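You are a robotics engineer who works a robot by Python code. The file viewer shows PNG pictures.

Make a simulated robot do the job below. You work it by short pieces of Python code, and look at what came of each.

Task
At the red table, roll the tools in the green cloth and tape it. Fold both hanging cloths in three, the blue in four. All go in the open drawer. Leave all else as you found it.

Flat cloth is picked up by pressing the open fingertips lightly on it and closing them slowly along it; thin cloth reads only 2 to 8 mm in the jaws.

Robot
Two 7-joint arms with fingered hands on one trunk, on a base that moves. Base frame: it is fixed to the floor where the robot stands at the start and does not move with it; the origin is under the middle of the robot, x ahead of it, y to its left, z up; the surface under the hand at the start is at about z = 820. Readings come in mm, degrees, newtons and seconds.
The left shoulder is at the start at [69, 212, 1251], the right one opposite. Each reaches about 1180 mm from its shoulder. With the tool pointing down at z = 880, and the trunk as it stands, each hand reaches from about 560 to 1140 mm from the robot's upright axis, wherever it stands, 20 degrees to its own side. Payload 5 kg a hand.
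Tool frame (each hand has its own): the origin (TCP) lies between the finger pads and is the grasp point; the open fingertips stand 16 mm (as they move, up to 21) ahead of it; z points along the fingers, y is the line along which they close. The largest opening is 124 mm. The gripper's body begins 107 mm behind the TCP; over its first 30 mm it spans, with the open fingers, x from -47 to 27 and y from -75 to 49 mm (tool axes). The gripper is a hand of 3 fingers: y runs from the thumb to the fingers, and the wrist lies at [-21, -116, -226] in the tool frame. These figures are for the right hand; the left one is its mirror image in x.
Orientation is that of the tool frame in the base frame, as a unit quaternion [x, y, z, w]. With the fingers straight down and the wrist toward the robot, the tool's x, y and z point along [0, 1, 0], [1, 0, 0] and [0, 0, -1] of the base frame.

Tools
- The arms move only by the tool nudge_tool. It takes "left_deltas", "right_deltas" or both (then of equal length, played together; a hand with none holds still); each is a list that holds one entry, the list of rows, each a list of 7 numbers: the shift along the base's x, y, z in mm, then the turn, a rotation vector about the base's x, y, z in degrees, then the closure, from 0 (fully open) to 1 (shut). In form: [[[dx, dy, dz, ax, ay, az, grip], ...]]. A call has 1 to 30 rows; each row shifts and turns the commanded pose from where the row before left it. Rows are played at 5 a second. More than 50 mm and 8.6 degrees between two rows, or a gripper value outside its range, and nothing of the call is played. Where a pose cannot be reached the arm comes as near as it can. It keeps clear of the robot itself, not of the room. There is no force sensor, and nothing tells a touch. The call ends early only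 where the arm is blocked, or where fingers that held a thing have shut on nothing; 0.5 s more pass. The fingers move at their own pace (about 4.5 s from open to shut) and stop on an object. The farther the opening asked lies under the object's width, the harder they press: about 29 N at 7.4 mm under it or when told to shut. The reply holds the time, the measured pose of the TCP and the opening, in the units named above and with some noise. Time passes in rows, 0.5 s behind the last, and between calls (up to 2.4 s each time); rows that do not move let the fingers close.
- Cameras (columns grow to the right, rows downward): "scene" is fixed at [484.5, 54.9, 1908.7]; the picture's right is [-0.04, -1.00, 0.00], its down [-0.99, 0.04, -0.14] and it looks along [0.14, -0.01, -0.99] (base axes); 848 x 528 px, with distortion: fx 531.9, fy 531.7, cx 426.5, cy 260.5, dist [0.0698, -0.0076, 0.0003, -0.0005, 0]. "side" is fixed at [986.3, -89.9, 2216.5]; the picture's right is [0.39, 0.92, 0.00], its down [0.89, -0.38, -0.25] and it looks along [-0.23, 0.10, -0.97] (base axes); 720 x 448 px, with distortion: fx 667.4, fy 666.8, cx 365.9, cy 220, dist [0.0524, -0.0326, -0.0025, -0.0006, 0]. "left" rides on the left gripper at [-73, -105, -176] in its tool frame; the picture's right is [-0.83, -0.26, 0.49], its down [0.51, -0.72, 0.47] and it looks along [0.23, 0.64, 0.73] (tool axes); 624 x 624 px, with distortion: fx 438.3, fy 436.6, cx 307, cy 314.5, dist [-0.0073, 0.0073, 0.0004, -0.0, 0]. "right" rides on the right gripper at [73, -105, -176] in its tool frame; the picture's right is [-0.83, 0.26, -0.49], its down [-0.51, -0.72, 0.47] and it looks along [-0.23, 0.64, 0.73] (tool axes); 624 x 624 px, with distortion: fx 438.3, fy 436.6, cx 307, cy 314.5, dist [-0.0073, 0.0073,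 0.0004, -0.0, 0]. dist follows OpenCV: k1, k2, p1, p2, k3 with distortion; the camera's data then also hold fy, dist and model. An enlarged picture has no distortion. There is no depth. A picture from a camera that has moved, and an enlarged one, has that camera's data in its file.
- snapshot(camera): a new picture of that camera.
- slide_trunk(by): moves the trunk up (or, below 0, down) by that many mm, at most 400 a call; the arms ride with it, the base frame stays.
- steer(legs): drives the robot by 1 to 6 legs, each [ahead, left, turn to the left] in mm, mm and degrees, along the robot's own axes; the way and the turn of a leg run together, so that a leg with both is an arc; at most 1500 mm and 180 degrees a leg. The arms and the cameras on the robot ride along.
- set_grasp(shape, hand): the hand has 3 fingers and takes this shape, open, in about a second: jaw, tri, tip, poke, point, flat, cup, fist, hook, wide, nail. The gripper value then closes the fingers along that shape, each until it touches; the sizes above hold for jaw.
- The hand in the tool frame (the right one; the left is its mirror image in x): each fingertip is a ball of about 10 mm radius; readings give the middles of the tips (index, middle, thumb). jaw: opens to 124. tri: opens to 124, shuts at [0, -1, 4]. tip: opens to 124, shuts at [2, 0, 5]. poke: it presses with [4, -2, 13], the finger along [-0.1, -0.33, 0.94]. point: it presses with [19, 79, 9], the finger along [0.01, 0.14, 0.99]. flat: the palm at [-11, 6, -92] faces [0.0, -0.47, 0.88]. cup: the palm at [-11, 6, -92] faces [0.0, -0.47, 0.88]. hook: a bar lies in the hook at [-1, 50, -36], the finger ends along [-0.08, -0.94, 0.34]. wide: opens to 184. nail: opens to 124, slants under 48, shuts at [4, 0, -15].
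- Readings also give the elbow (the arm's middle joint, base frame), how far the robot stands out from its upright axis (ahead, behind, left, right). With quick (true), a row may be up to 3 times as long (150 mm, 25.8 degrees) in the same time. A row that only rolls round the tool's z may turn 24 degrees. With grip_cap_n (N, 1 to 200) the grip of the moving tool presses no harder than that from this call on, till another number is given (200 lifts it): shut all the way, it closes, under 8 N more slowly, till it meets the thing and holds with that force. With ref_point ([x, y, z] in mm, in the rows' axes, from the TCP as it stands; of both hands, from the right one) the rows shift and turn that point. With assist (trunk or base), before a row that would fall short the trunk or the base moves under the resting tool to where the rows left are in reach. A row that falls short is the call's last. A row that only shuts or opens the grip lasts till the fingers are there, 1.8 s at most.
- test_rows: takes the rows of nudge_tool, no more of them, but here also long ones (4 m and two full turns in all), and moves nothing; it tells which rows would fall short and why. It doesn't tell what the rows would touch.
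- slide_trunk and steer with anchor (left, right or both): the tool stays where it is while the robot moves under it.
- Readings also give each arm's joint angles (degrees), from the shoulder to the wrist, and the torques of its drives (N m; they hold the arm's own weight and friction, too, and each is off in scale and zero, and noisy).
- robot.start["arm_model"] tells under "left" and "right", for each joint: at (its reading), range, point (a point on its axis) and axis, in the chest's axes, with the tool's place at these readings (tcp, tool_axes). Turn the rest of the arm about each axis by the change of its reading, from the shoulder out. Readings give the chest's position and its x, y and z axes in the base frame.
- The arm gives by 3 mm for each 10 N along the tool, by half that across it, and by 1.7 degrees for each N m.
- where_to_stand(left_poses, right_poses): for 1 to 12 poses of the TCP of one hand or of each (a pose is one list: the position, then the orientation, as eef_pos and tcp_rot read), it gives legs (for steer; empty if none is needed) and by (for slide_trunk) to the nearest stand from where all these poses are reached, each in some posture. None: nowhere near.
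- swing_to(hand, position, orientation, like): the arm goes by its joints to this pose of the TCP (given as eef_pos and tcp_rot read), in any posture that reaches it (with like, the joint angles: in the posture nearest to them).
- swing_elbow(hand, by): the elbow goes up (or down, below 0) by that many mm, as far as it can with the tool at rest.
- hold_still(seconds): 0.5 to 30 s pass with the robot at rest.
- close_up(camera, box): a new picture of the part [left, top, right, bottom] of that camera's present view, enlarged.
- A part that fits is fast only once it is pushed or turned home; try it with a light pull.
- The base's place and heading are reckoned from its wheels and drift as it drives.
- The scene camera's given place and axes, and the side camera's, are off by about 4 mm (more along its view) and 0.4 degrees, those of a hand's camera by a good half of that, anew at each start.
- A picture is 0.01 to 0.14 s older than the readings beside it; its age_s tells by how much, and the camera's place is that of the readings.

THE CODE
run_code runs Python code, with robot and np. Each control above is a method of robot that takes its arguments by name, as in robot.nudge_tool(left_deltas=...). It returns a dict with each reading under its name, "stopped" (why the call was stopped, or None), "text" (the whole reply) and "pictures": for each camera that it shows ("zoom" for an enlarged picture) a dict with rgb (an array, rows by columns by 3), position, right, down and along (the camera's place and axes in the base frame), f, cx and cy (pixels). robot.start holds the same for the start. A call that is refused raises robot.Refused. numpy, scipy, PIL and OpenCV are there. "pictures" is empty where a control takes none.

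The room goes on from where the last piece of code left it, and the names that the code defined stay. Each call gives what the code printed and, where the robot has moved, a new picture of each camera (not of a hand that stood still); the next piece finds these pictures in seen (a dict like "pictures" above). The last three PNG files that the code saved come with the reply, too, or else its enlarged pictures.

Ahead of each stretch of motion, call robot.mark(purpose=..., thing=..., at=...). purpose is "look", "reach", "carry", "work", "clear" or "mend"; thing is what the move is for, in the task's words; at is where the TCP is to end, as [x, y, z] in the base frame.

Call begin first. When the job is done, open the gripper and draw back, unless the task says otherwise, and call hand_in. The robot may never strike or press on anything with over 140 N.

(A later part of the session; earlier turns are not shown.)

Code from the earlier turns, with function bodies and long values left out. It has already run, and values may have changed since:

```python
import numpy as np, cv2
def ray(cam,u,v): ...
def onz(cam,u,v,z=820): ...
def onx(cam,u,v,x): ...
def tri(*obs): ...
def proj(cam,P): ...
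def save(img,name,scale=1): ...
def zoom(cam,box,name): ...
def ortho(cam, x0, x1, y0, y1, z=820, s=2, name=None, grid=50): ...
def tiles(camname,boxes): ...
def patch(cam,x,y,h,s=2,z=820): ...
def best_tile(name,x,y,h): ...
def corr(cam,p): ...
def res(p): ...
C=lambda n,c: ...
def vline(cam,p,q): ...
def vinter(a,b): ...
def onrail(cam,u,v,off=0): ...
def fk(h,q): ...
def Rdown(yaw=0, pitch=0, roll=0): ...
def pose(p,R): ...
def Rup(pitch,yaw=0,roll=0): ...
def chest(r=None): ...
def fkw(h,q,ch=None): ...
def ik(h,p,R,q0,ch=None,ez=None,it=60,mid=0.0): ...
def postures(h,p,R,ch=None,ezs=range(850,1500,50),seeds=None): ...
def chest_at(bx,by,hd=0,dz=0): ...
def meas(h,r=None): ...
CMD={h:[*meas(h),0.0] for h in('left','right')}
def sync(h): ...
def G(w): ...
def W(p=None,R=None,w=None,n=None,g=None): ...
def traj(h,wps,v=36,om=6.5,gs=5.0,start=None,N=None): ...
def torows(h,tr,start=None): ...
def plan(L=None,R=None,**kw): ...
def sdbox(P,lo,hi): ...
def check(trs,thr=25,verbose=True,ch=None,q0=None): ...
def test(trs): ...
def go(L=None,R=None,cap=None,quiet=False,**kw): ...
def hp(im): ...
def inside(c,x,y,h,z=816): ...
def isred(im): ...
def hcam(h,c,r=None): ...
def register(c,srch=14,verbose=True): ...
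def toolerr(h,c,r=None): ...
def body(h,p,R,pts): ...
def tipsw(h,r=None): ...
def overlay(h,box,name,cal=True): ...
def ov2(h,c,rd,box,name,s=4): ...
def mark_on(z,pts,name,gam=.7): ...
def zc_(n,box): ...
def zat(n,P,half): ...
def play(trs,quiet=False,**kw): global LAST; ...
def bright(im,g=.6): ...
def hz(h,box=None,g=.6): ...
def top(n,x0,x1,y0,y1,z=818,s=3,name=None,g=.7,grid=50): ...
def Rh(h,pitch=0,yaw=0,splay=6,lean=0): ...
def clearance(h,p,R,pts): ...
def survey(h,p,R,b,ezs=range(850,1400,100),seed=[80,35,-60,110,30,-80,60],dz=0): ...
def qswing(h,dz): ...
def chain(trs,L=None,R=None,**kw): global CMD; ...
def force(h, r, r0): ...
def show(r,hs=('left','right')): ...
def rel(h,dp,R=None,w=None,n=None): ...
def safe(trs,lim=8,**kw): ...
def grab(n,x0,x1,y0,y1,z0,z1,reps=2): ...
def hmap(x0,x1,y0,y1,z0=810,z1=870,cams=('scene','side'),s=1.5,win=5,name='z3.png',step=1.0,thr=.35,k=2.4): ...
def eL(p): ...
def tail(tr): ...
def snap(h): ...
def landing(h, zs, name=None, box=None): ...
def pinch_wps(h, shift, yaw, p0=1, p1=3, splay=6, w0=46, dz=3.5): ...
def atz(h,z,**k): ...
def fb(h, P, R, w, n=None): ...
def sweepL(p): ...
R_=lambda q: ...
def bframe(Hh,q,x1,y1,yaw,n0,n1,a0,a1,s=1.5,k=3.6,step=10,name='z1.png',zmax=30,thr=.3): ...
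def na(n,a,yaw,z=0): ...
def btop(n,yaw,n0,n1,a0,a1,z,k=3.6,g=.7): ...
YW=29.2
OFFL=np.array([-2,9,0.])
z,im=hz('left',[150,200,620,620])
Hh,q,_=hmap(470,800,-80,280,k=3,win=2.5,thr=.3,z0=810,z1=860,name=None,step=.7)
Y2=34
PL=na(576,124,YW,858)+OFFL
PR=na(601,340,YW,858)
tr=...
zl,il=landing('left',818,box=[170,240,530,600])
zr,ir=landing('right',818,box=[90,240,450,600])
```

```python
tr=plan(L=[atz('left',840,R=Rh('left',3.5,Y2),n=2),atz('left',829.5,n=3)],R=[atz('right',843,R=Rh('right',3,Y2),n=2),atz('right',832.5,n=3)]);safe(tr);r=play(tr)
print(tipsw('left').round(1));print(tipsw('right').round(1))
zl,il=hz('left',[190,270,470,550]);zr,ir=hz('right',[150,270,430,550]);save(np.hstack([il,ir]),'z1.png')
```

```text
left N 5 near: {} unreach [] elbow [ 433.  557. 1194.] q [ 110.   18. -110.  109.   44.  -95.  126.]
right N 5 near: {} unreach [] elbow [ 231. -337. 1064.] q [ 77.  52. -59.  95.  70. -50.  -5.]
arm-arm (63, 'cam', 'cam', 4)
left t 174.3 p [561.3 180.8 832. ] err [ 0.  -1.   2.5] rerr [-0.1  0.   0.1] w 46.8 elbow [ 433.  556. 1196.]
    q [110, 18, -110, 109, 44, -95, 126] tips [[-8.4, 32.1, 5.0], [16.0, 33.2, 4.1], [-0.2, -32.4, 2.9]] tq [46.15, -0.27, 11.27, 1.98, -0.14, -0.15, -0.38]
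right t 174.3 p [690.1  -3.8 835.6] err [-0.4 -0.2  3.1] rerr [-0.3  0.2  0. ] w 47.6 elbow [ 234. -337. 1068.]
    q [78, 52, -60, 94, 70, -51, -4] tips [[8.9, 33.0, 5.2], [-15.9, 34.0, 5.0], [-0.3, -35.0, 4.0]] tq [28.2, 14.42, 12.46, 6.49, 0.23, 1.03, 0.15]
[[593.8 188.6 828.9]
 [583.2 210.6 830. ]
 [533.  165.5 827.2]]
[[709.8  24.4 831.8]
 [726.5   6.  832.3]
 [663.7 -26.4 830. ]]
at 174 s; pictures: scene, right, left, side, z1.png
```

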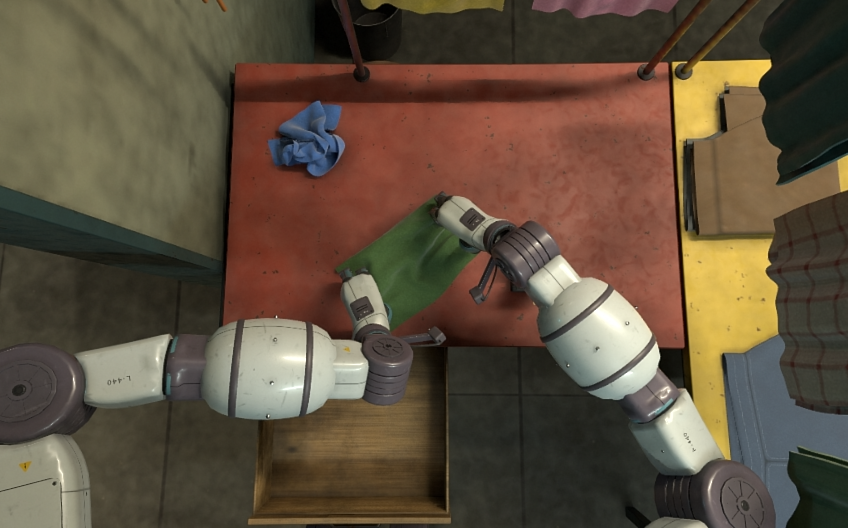

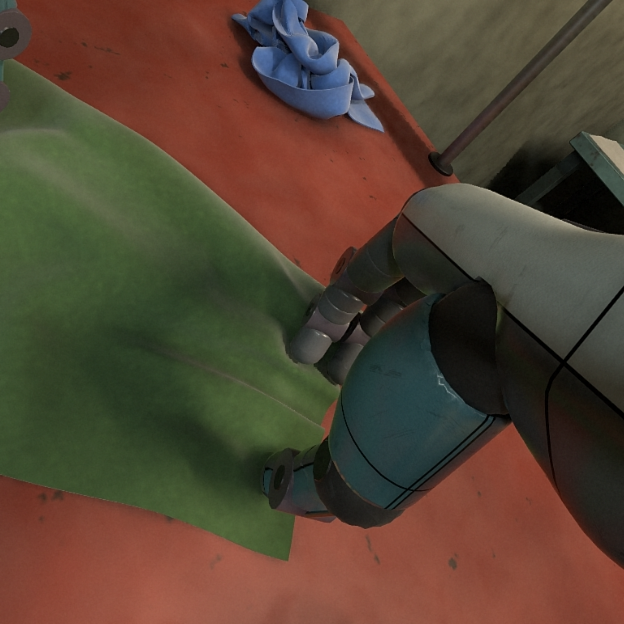

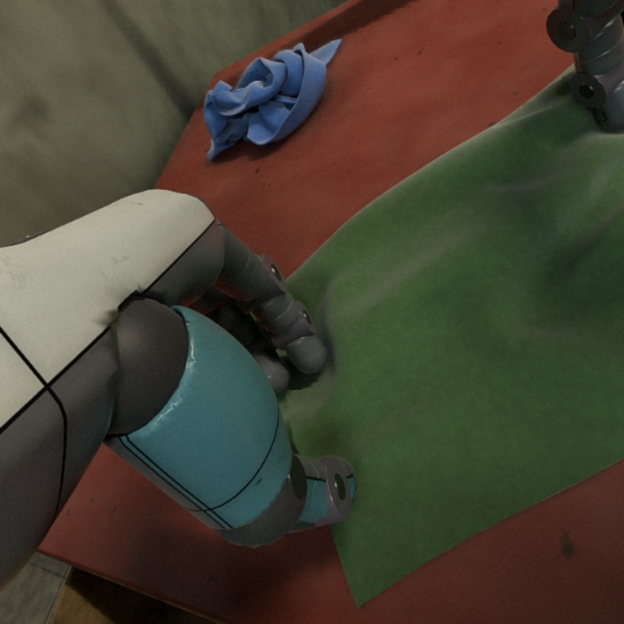

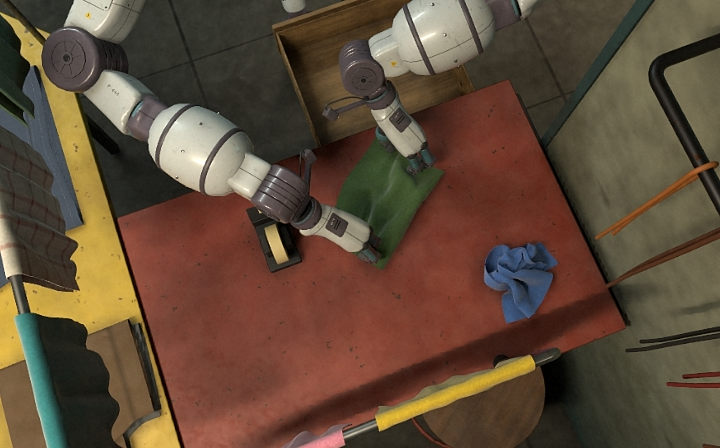

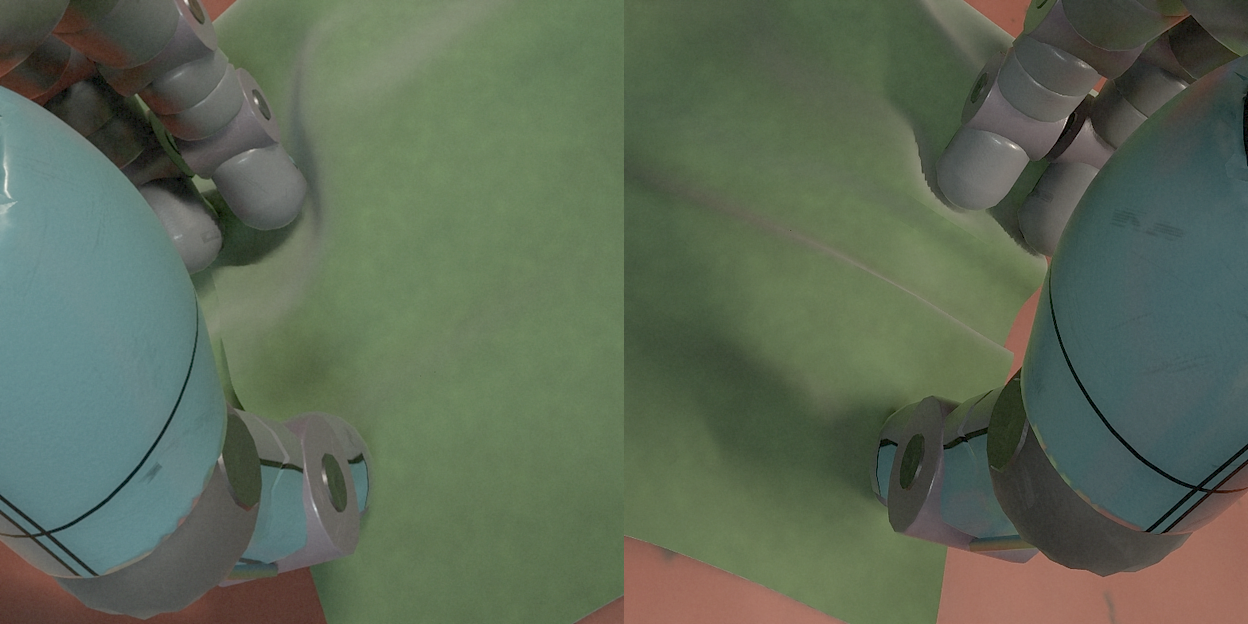

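```python
robot.mark(purpose='work',thing='green cloth',at=[580,190,850])
u2=na(1,0,Y2);cl=CMD['left'][0].copy();cr=CMD['right'][0].copy()
L=[W(cl+[0,0,-.5],Rh('left',2.5,Y2),46,n=1),W(cl+u2*12+[0,0,-1],Rh('left',1,Y2),20,n=7),W(cl+u2*18+[0,0,-2],Rh('left',1.5,Y2),0,n=6),W(None,None,n=2)]
R=[W(cr+[0,0,0],Rh('right',4.8,Y2),48,n=1),W(cr+u2*12+[0,0,-1],Rh('right',5,Y2),20,n=7),W(cr+u2*18+[0,0,-2],Rh('right',5,Y2),0,n=6),W(None,None,n=2)]
tr=plan(L=L,R=R);safe(tr);r=play(tr)
zl,il=hz('left',[190,270,470,550]);zr,ir=hz('right',[150,270,430,550]);save(np.hstack([il,ir]),'z1.png')
save(np.vstack([btop(n,YW,470,730,60,390,826,k=3.0) for n in('scene','side')]),'z2.png')
```

```text
left N 16 near: {} unreach [] elbow [ 428.  570. 1196.] q [ 110.   20. -109.  107.   45.  -92.  123.]
right N 16 near: {} unreach [] elbow [ 238. -328. 1061.] q [ 78.  50. -60.  93.  69. -48.  -5.]
arm-arm (63, 'cam', 'cam', 15)
left t 178.0 p [576.4 189.8 829.9] err [ 0.2 -2.   2.4] rerr [-0.  -0.1 -0. ] w 4.4 elbow [ 429.  570. 1194.]
    q [110, 20, -109, 107, 45, -93, 123] tips [[-6.8, 11.9, 4.4], [15.8, 6.4, 1.7], [0.4, -7.6, 1.1]] tq [47.21, 0.65, 10.86, 1.5, -0.14, 0.01, -0.43]
right t 178.0 p [704.8   6.6 832. ] err [-0.6  0.1  1.5] rerr [0.2 0.1 0.2] w 6.0 elbow [ 239. -329. 1060.]
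    q [77, 50, -60, 93, 70, -48, -6] tips [[6.7, 12.3, 3.6], [-15.4, 5.4, -0.2], [-0.3, -4.3, 0.7]] tq [29.72, 15.83, 13.82, 6.9, 0.09, 1.03, 0.04]
at 178 s; pictures: scene, right, left, side, z1.png, z2.png
```

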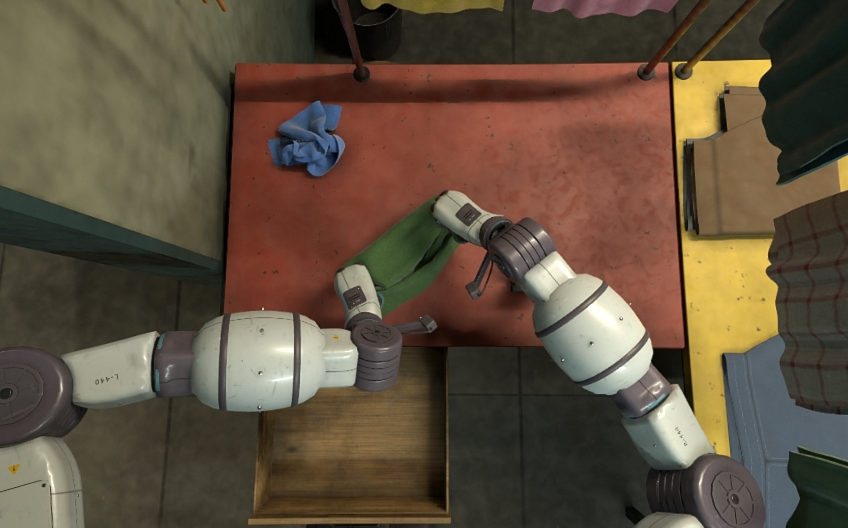

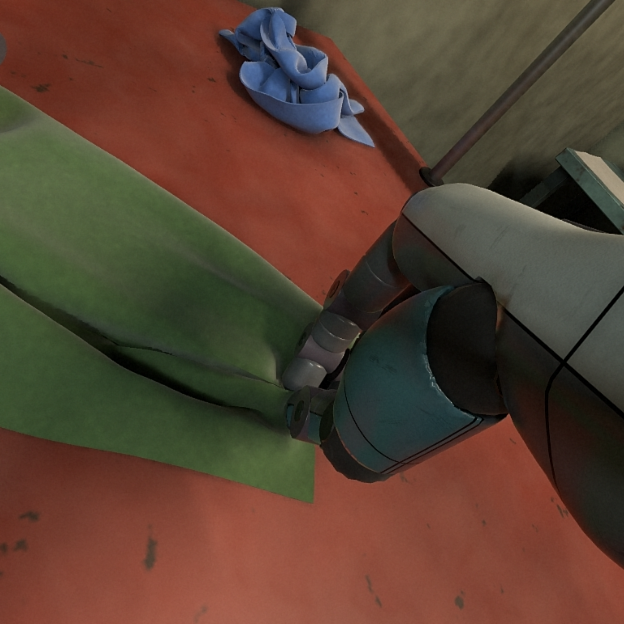

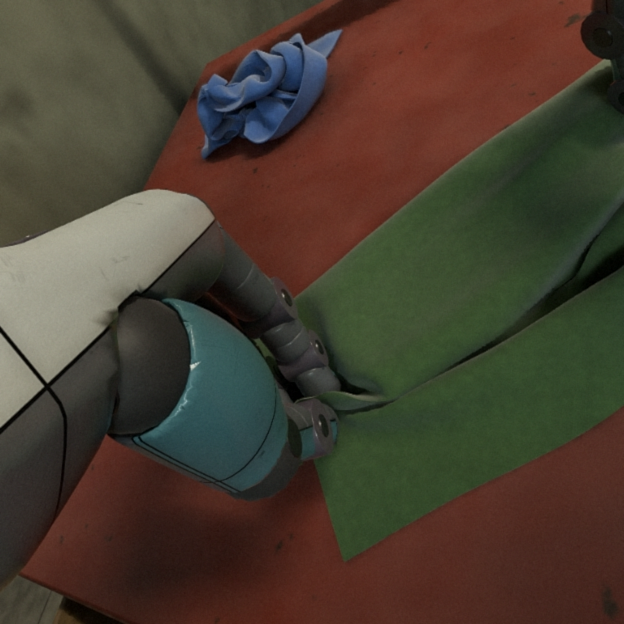

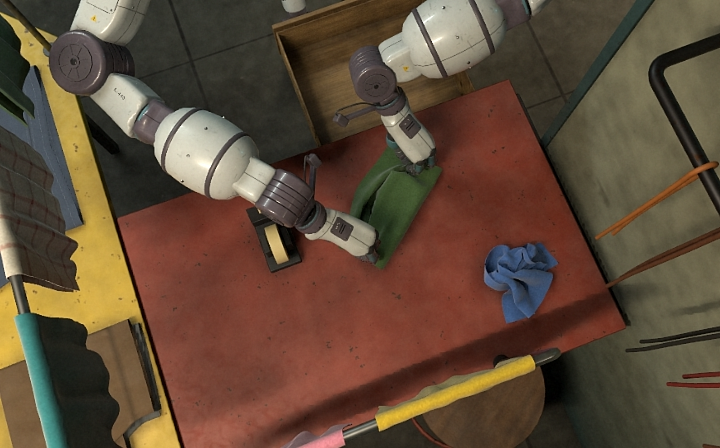

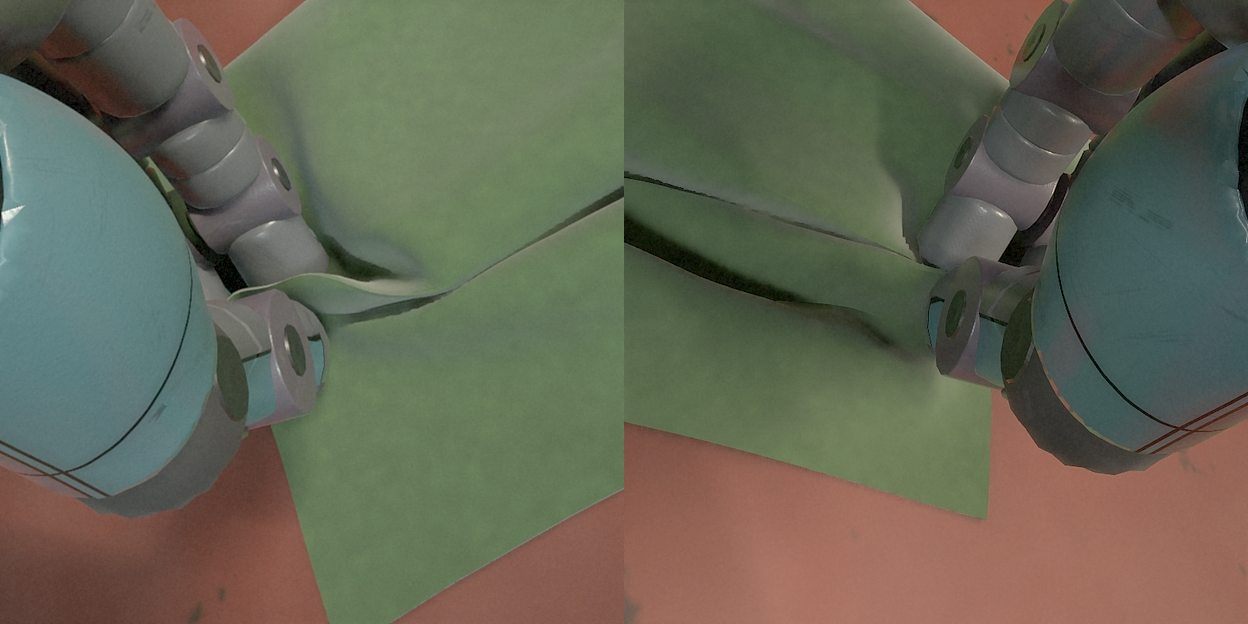

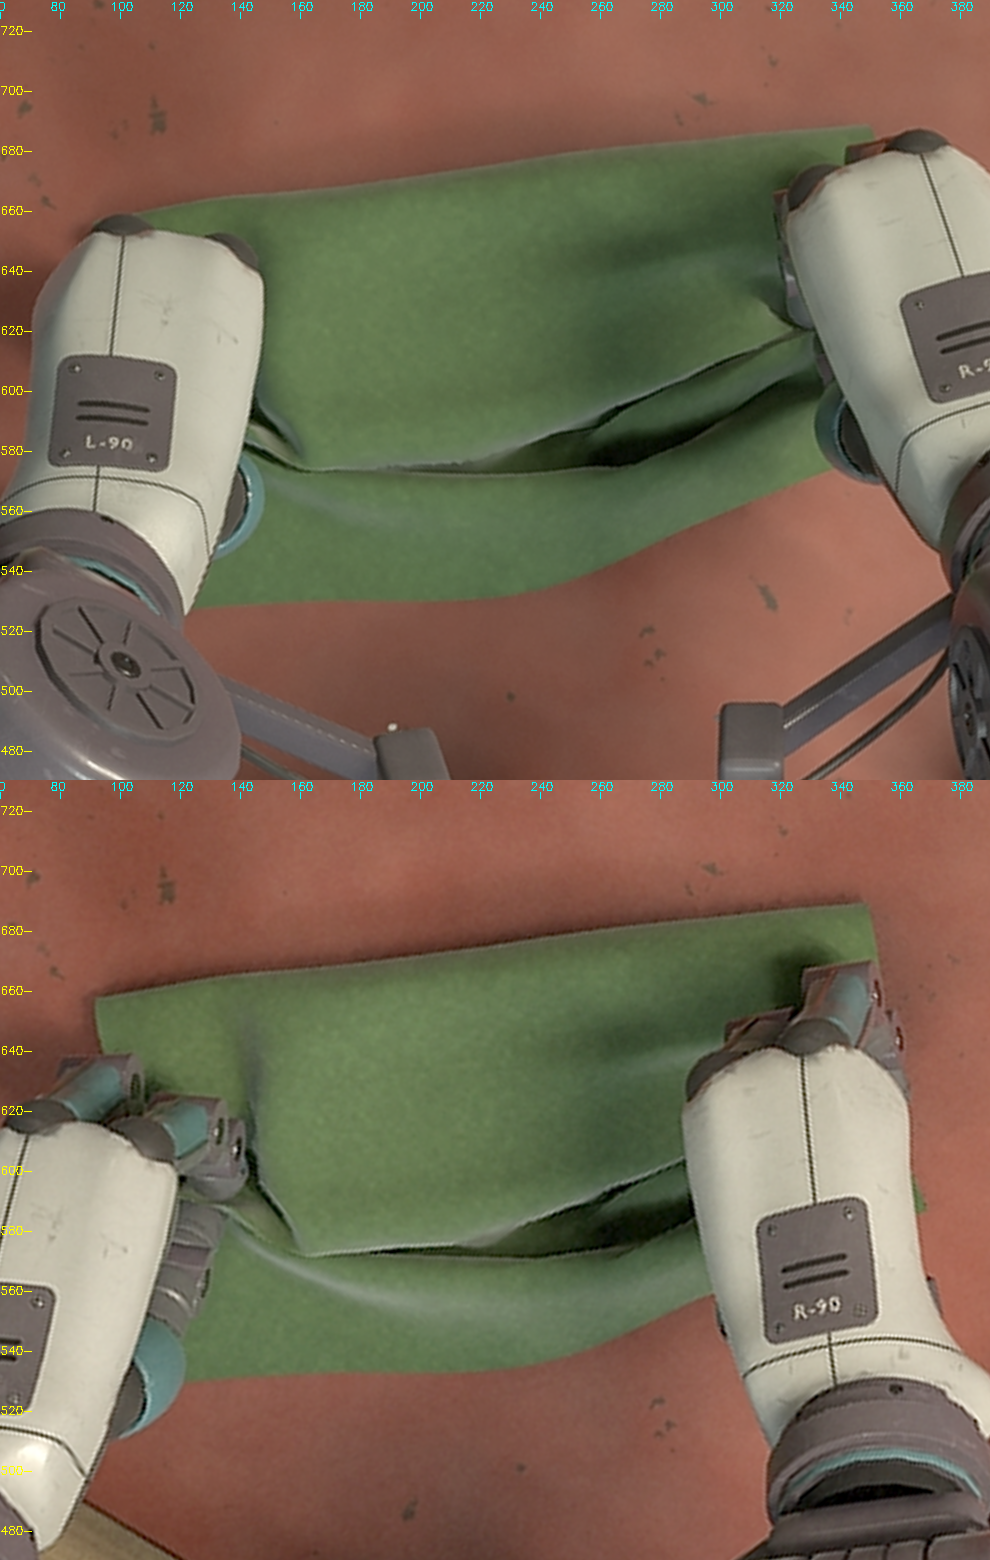

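```python
tr=plan(L=[rel('left',u2*3+[0,0,15],Rh('left',6,Y2),n=3),rel('left',u2*10+[0,0,36],Rh('left',14,Y2),n=3)],R=[rel('right',u2*1+[0,0,15],Rh('right',8,Y2),n=3),rel('right',u2*5+[0,0,36],Rh('right',14,Y2),n=3)])
print([t[0].round() for t in tr['left']])
safe(tr)
```

```text
[array([577., 192., 831.]), array([578., 193., 837.]), array([579., 194., 842.]), array([581., 195., 850.]), array([583., 196., 858.]), array([585., 197., 864.])]
left N 6 near: {} unreach [] elbow [ 437.  546. 1217.] q [ 113.   17. -112.  110.   39. -101.  127.]
right N 6 near: {} unreach [] elbow [ 217. -345. 1063.] q [ 75.  53. -57.  97.  69. -40.  -5.]
arm-arm (63, 'cam', 'cam', 5)
at 178 s; pictures: none, as the robot has not moved
```

```python
r=play(tr)
zl,il=hz('left',[190,240,560,610]);zr,ir=hz('right',[60,240,430,610]);save(np.hstack([il,ir]),'z1.png')
save(np.vstack([btop(n,YW,470,730,60,390,835,k=3.0) for n in('scene','side')]),'z2.png')
Hh,q,_=hmap(470,800,-80,280,k=3,win=2.5,thr=.3,z0=810,z1=875,name=None,step=.8)
bframe(Hh,q,800,280,29.2,520,720,70,390,name='z3.png',zmax=55)
```

```text
left t 179.8 p [584.9 197.  863. ] err [ 0.4 -0.4 -0.5] rerr [-0.2  0.  -0.1] w 3.9 elbow [ 438.  546. 1217.]
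    q [114, 17, -112, 110, 39, -101, 127] tips [[-9.1, 10.5, 3.5], [14.6, 4.6, 1.5], [-1.3, -6.9, 1.9]] tq [51.04, -0.4, 12.98, 1.03, -0.72, -0.58, -0.33]
right t 179.8 p [709.9   9.  865.9] err [ 0.3 -0.3 -0.6] rerr [0.2 0.1 0.2] w 0.5 elbow [ 217. -346. 1060.]
    q [75, 53, -56, 97, 70, -40, -6] tips [[5.9, 12.5, 4.9], [-16.4, 4.1, 3.0], [-2.3, -2.1, 1.4]] tq [29.53, 16.99, 16.03, 9.61, 0.38, 1.9, 0.2]
at 180 s; pictures: scene, right, left, side, z1.png, z2.png, z3.png
```

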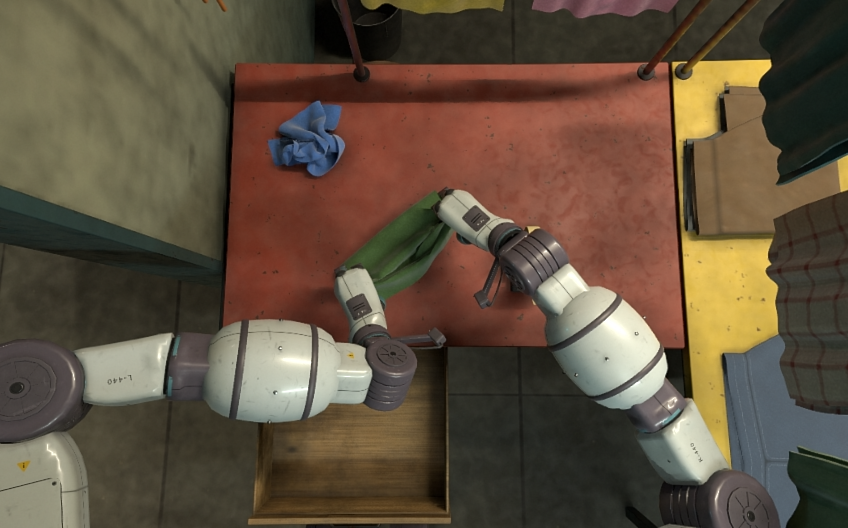

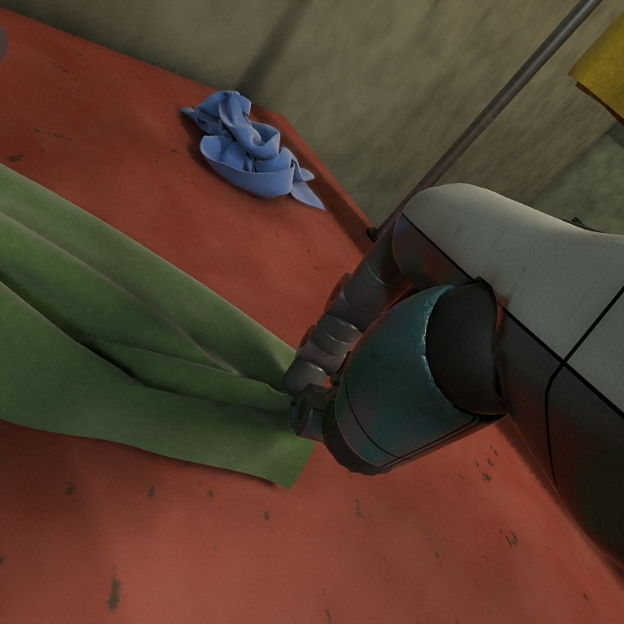

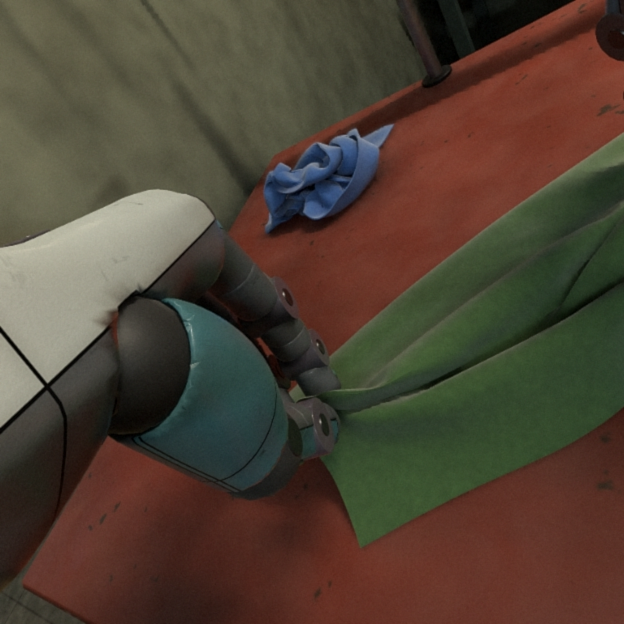

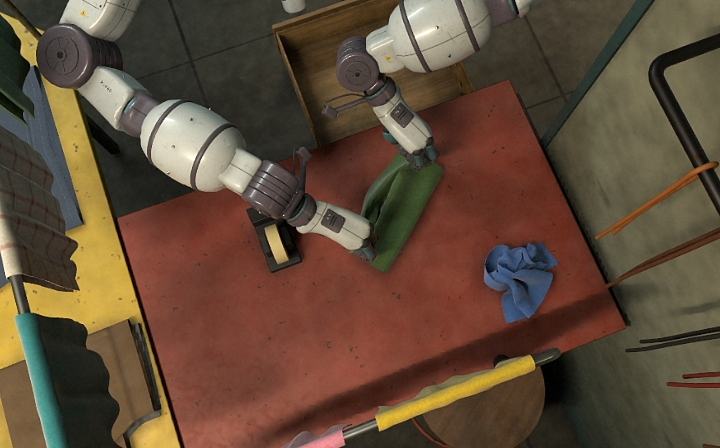

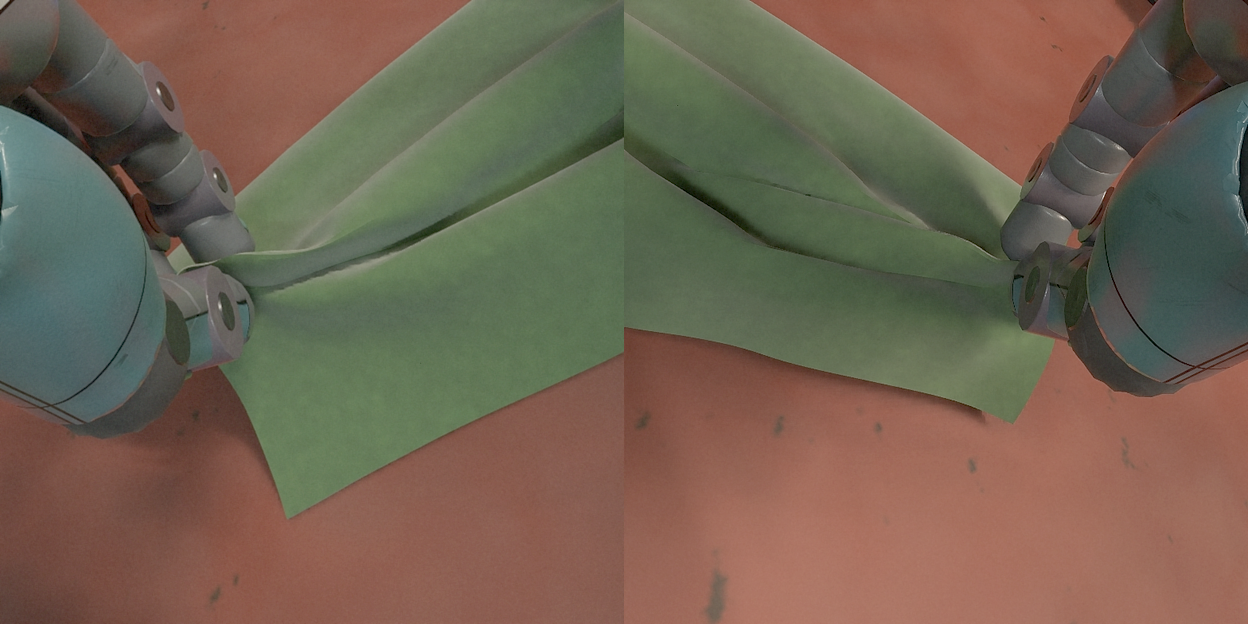

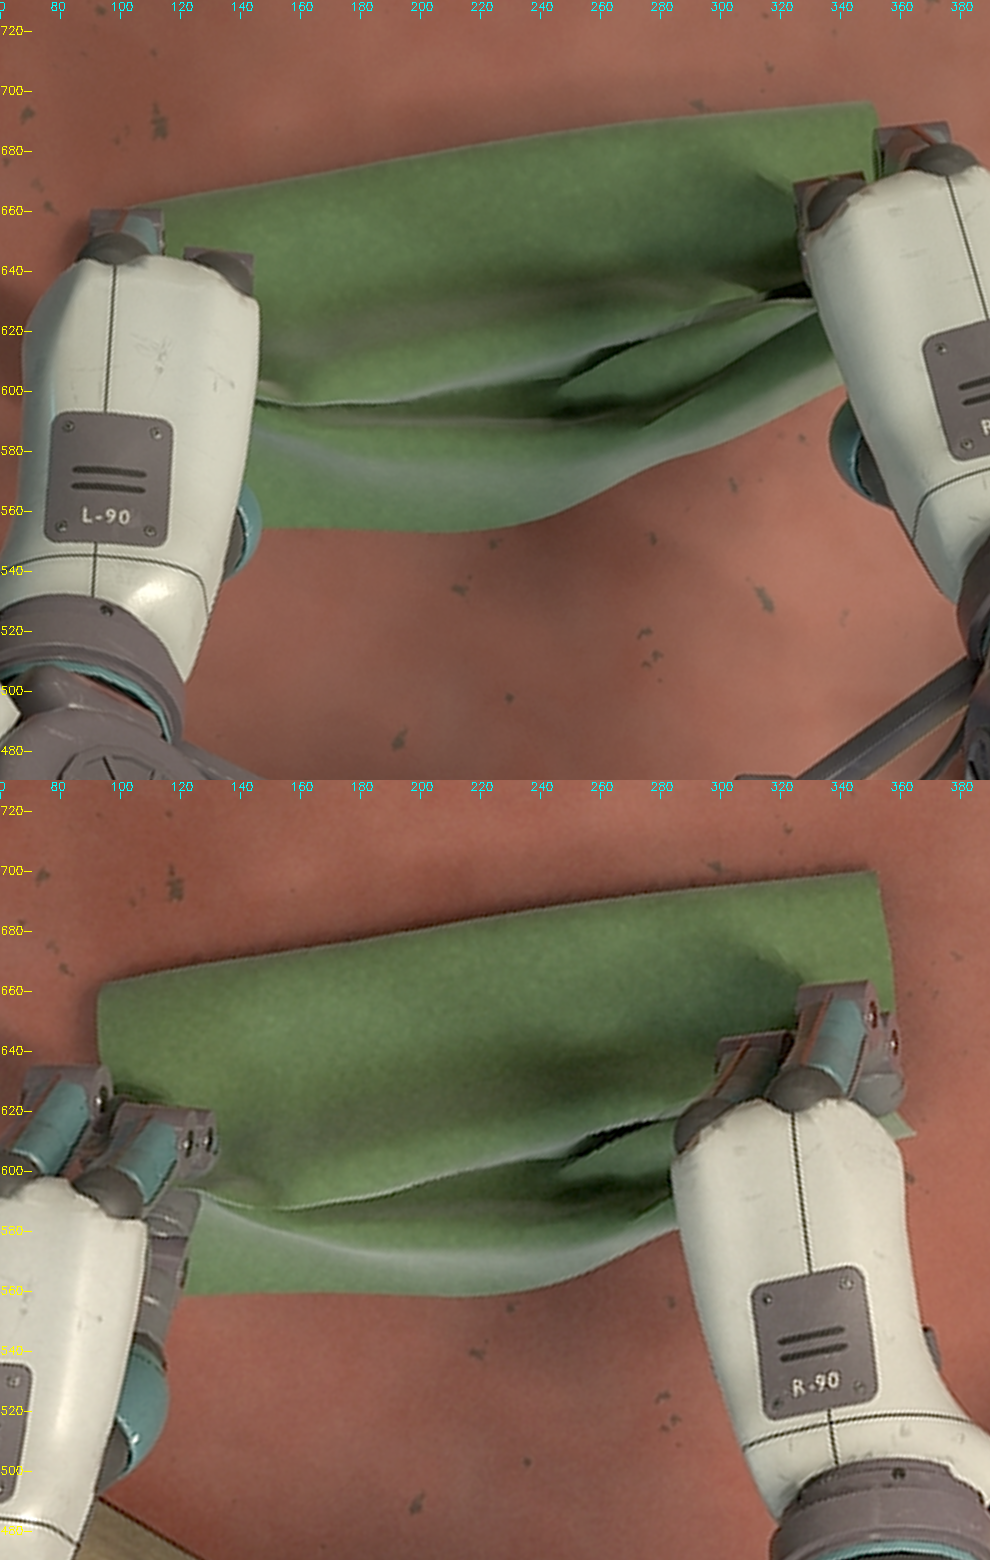

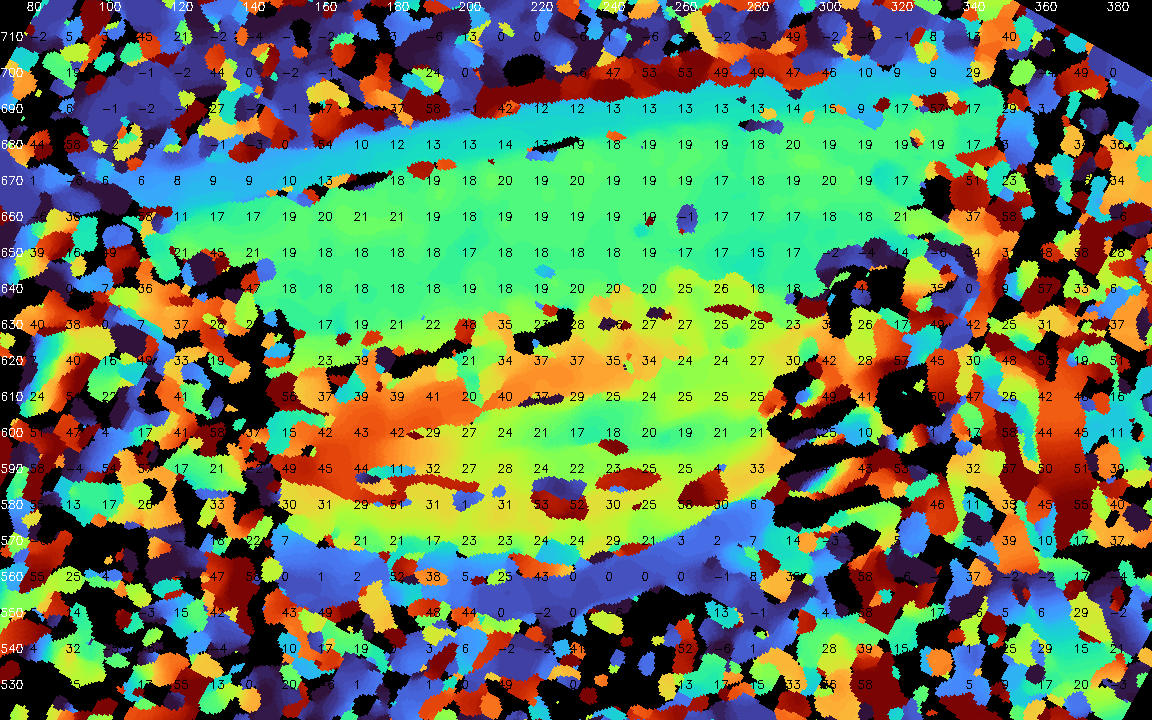

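```python
a2=na(0,1,Y2)
tr=plan(L=[rel('left',u2*28-a2*2+[0,0,22],Rh('left',20,Y2-4),n=5)],R=[rel('right',u2*16+a2*2+[0,0,21],Rh('right',22,Y2-4),n=5)]);safe(tr);r=play(tr)
zl,il=hz('left',[200,200,620,620]);zr,ir=hz('right',[0,200,420,620]);save(np.hstack([il,ir]),'z1.png')
save(np.vstack([btop(n,YW,500,760,60,390,840,k=3.0) for n in('scene','side')]),'z2.png')
Hh,q,_=hmap(470,820,-80,280,k=3,win=2.5,thr=.3,z0=810,z1=890,name=None,step=1)
bframe(Hh,q,820,280,29.2,540,740,70,390,name='z3.png',zmax=70)
```

```text
left N 5 near: {} unreach [] elbow [ 437.  556. 1240.] q [ 117.   18. -115.  112.   34. -101.  125.]
right N 5 near: {} unreach [] elbow [ 205. -348. 1050.] q [ 72.  53. -53.  99.  61. -34.   3.]
arm-arm (63, 'cam', 'cam', 0)
left t 181.4 p [607.1 213.7 884.3] err [ 0.5 -1.  -1.2] rerr [-0.1 -0.1 -0.1] w 3.9 elbow [ 437.  555. 1241.]
    q [117, 18, -116, 111, 34, -100, 125] tips [[-9.1, 10.5, 3.5], [14.6, 4.6, 1.5], [-1.3, -6.9, 1.9]] tq [50.44, 0.08, 13.01, 1.06, -0.96, -0.65, -0.23]
right t 181.4 p [723.9  16.3 887.3] err [-0.  -0.3 -0.2] rerr [-0.3 -0.1  0.1] w 0.5 elbow [ 205. -347. 1050.]
    q [72, 53, -53, 99, 60, -34, 2] tips [[5.9, 12.5, 4.9], [-16.4, 4.1, 3.0], [-2.3, -2.1, 1.4]] tq [28.56, 18.48, 15.08, 9.54, 0.35, 2.01, 0.18]
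at 181 s; pictures: scene, right, left, side, z1.png, z2.png, z3.png
```

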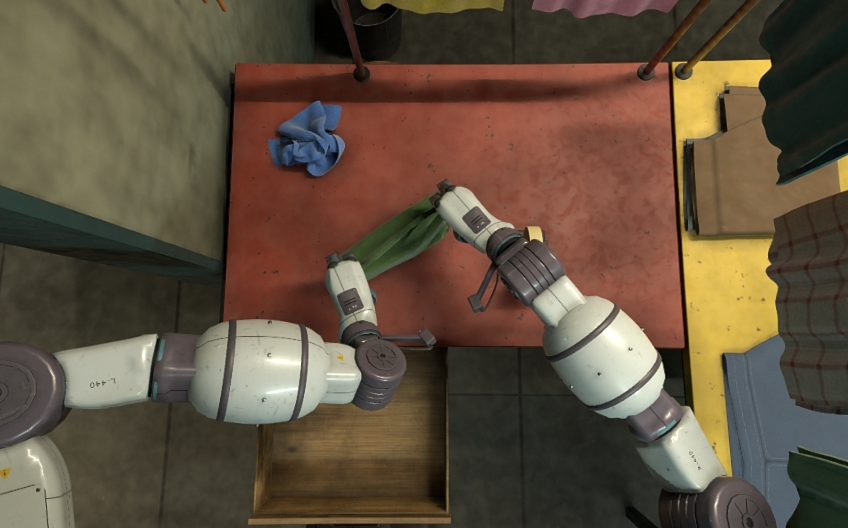

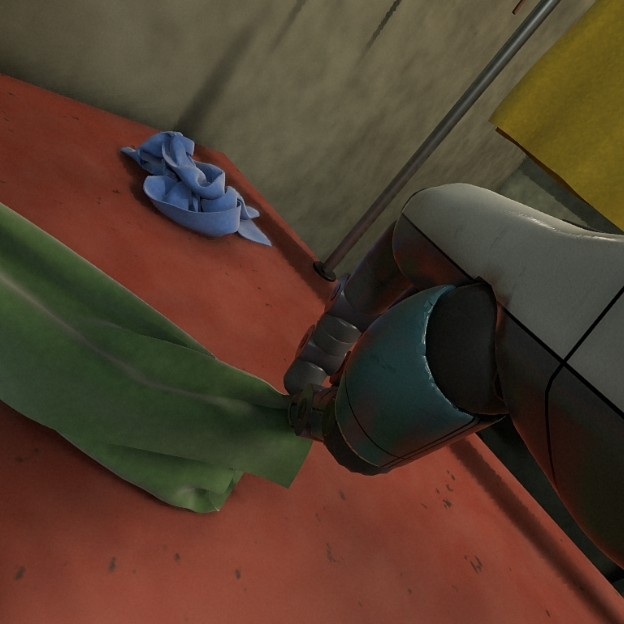

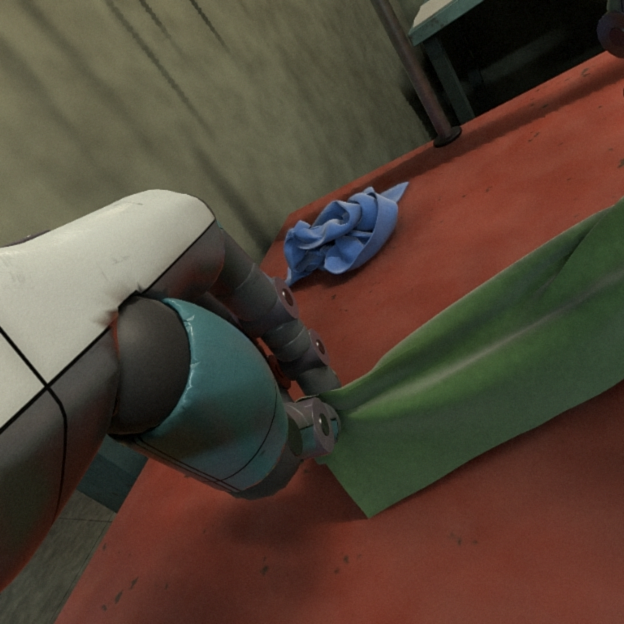

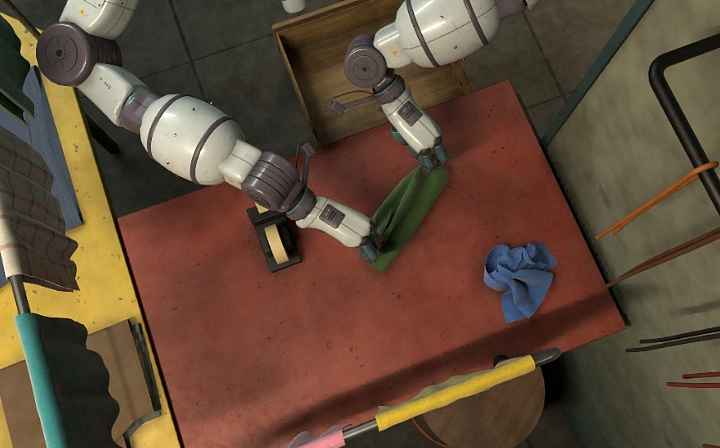

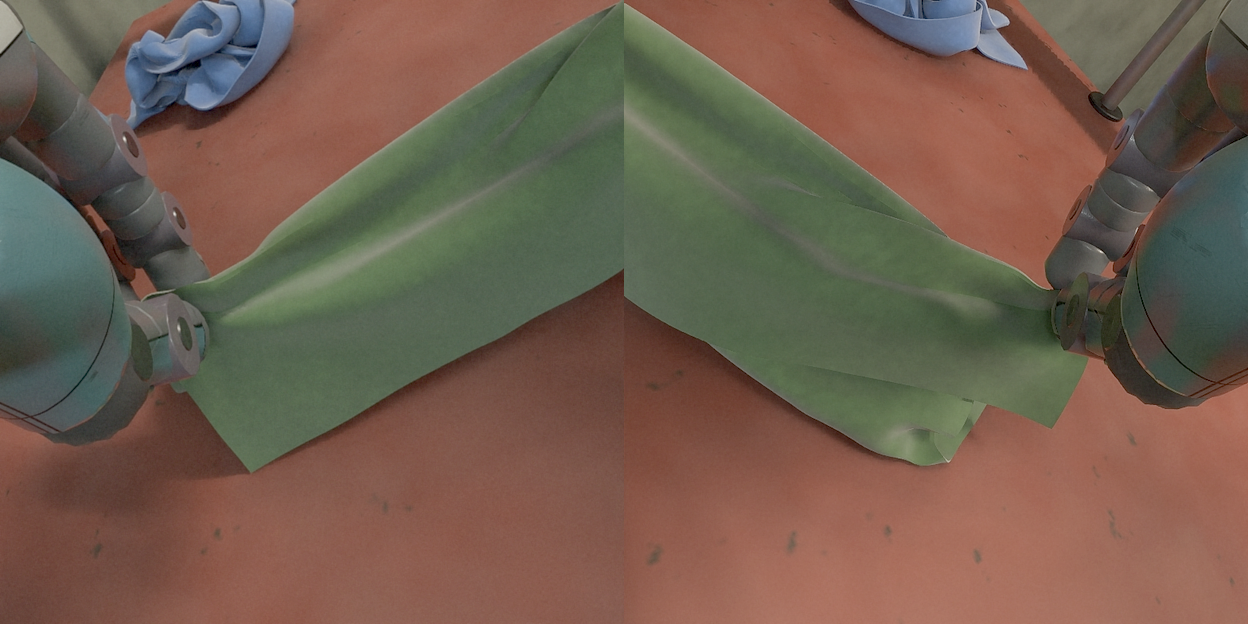

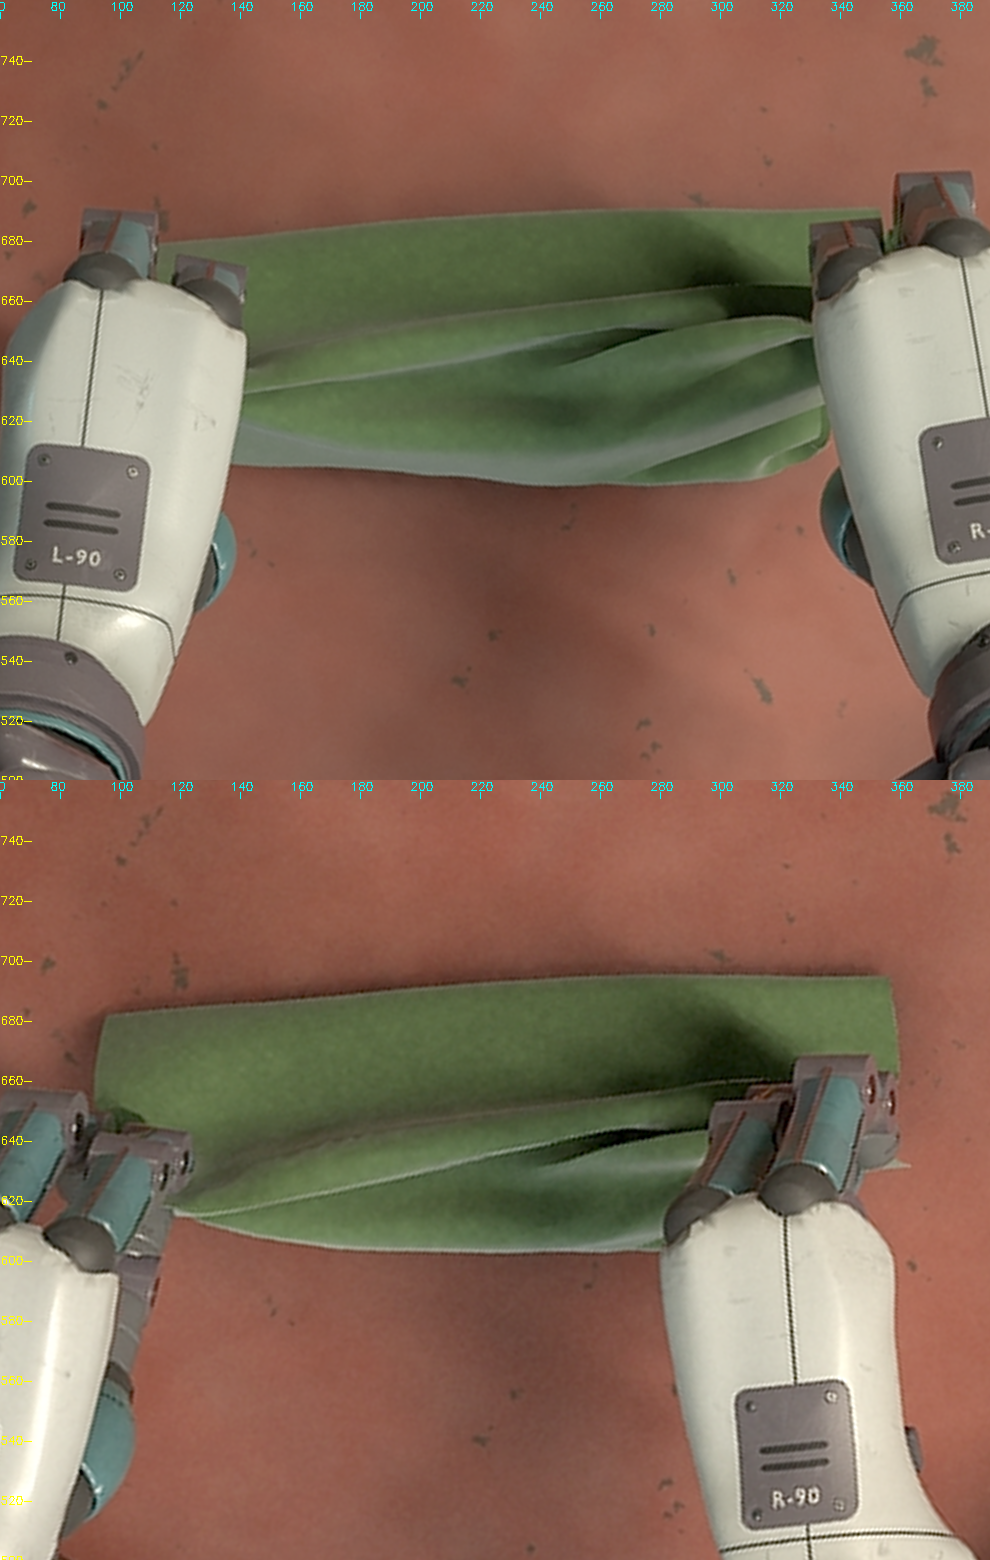

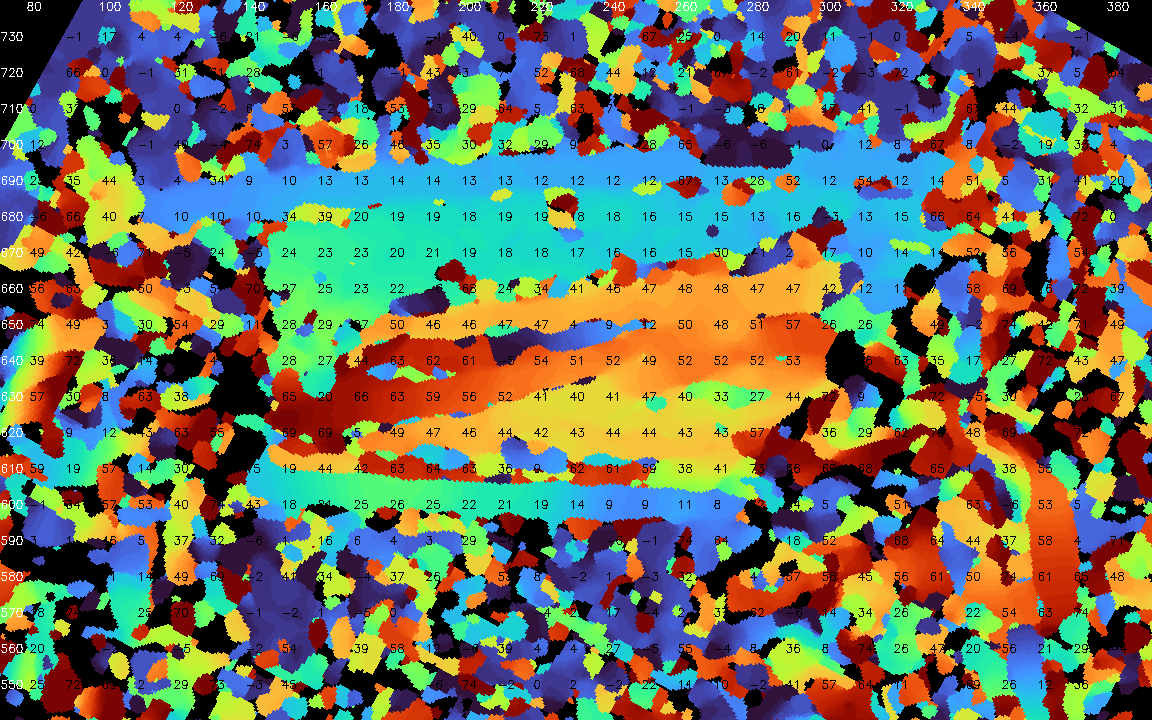

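```python
zr=zc_('right',[110,410,290,560]);zl=zc_('left',[270,400,420,540])
a=bright(zr['rgb'],.5);b=bright(zl['rgb'],.5)
save(a,'z1.png',1.6);save(b,'z2.png',1.2)
z=zat('side',na(640,340,YW,835),40);z2=zat('side',na(640,110,YW,835),40)
save(np.hstack([bright(z['rgb'],.55),bright(z2['rgb'],.55)]),'z3.png')
print(zr['rgb'].shape)
```

```text
(624, 624, 3)
at 181 s; pictures: z1.png, z2.png, z3.png
```

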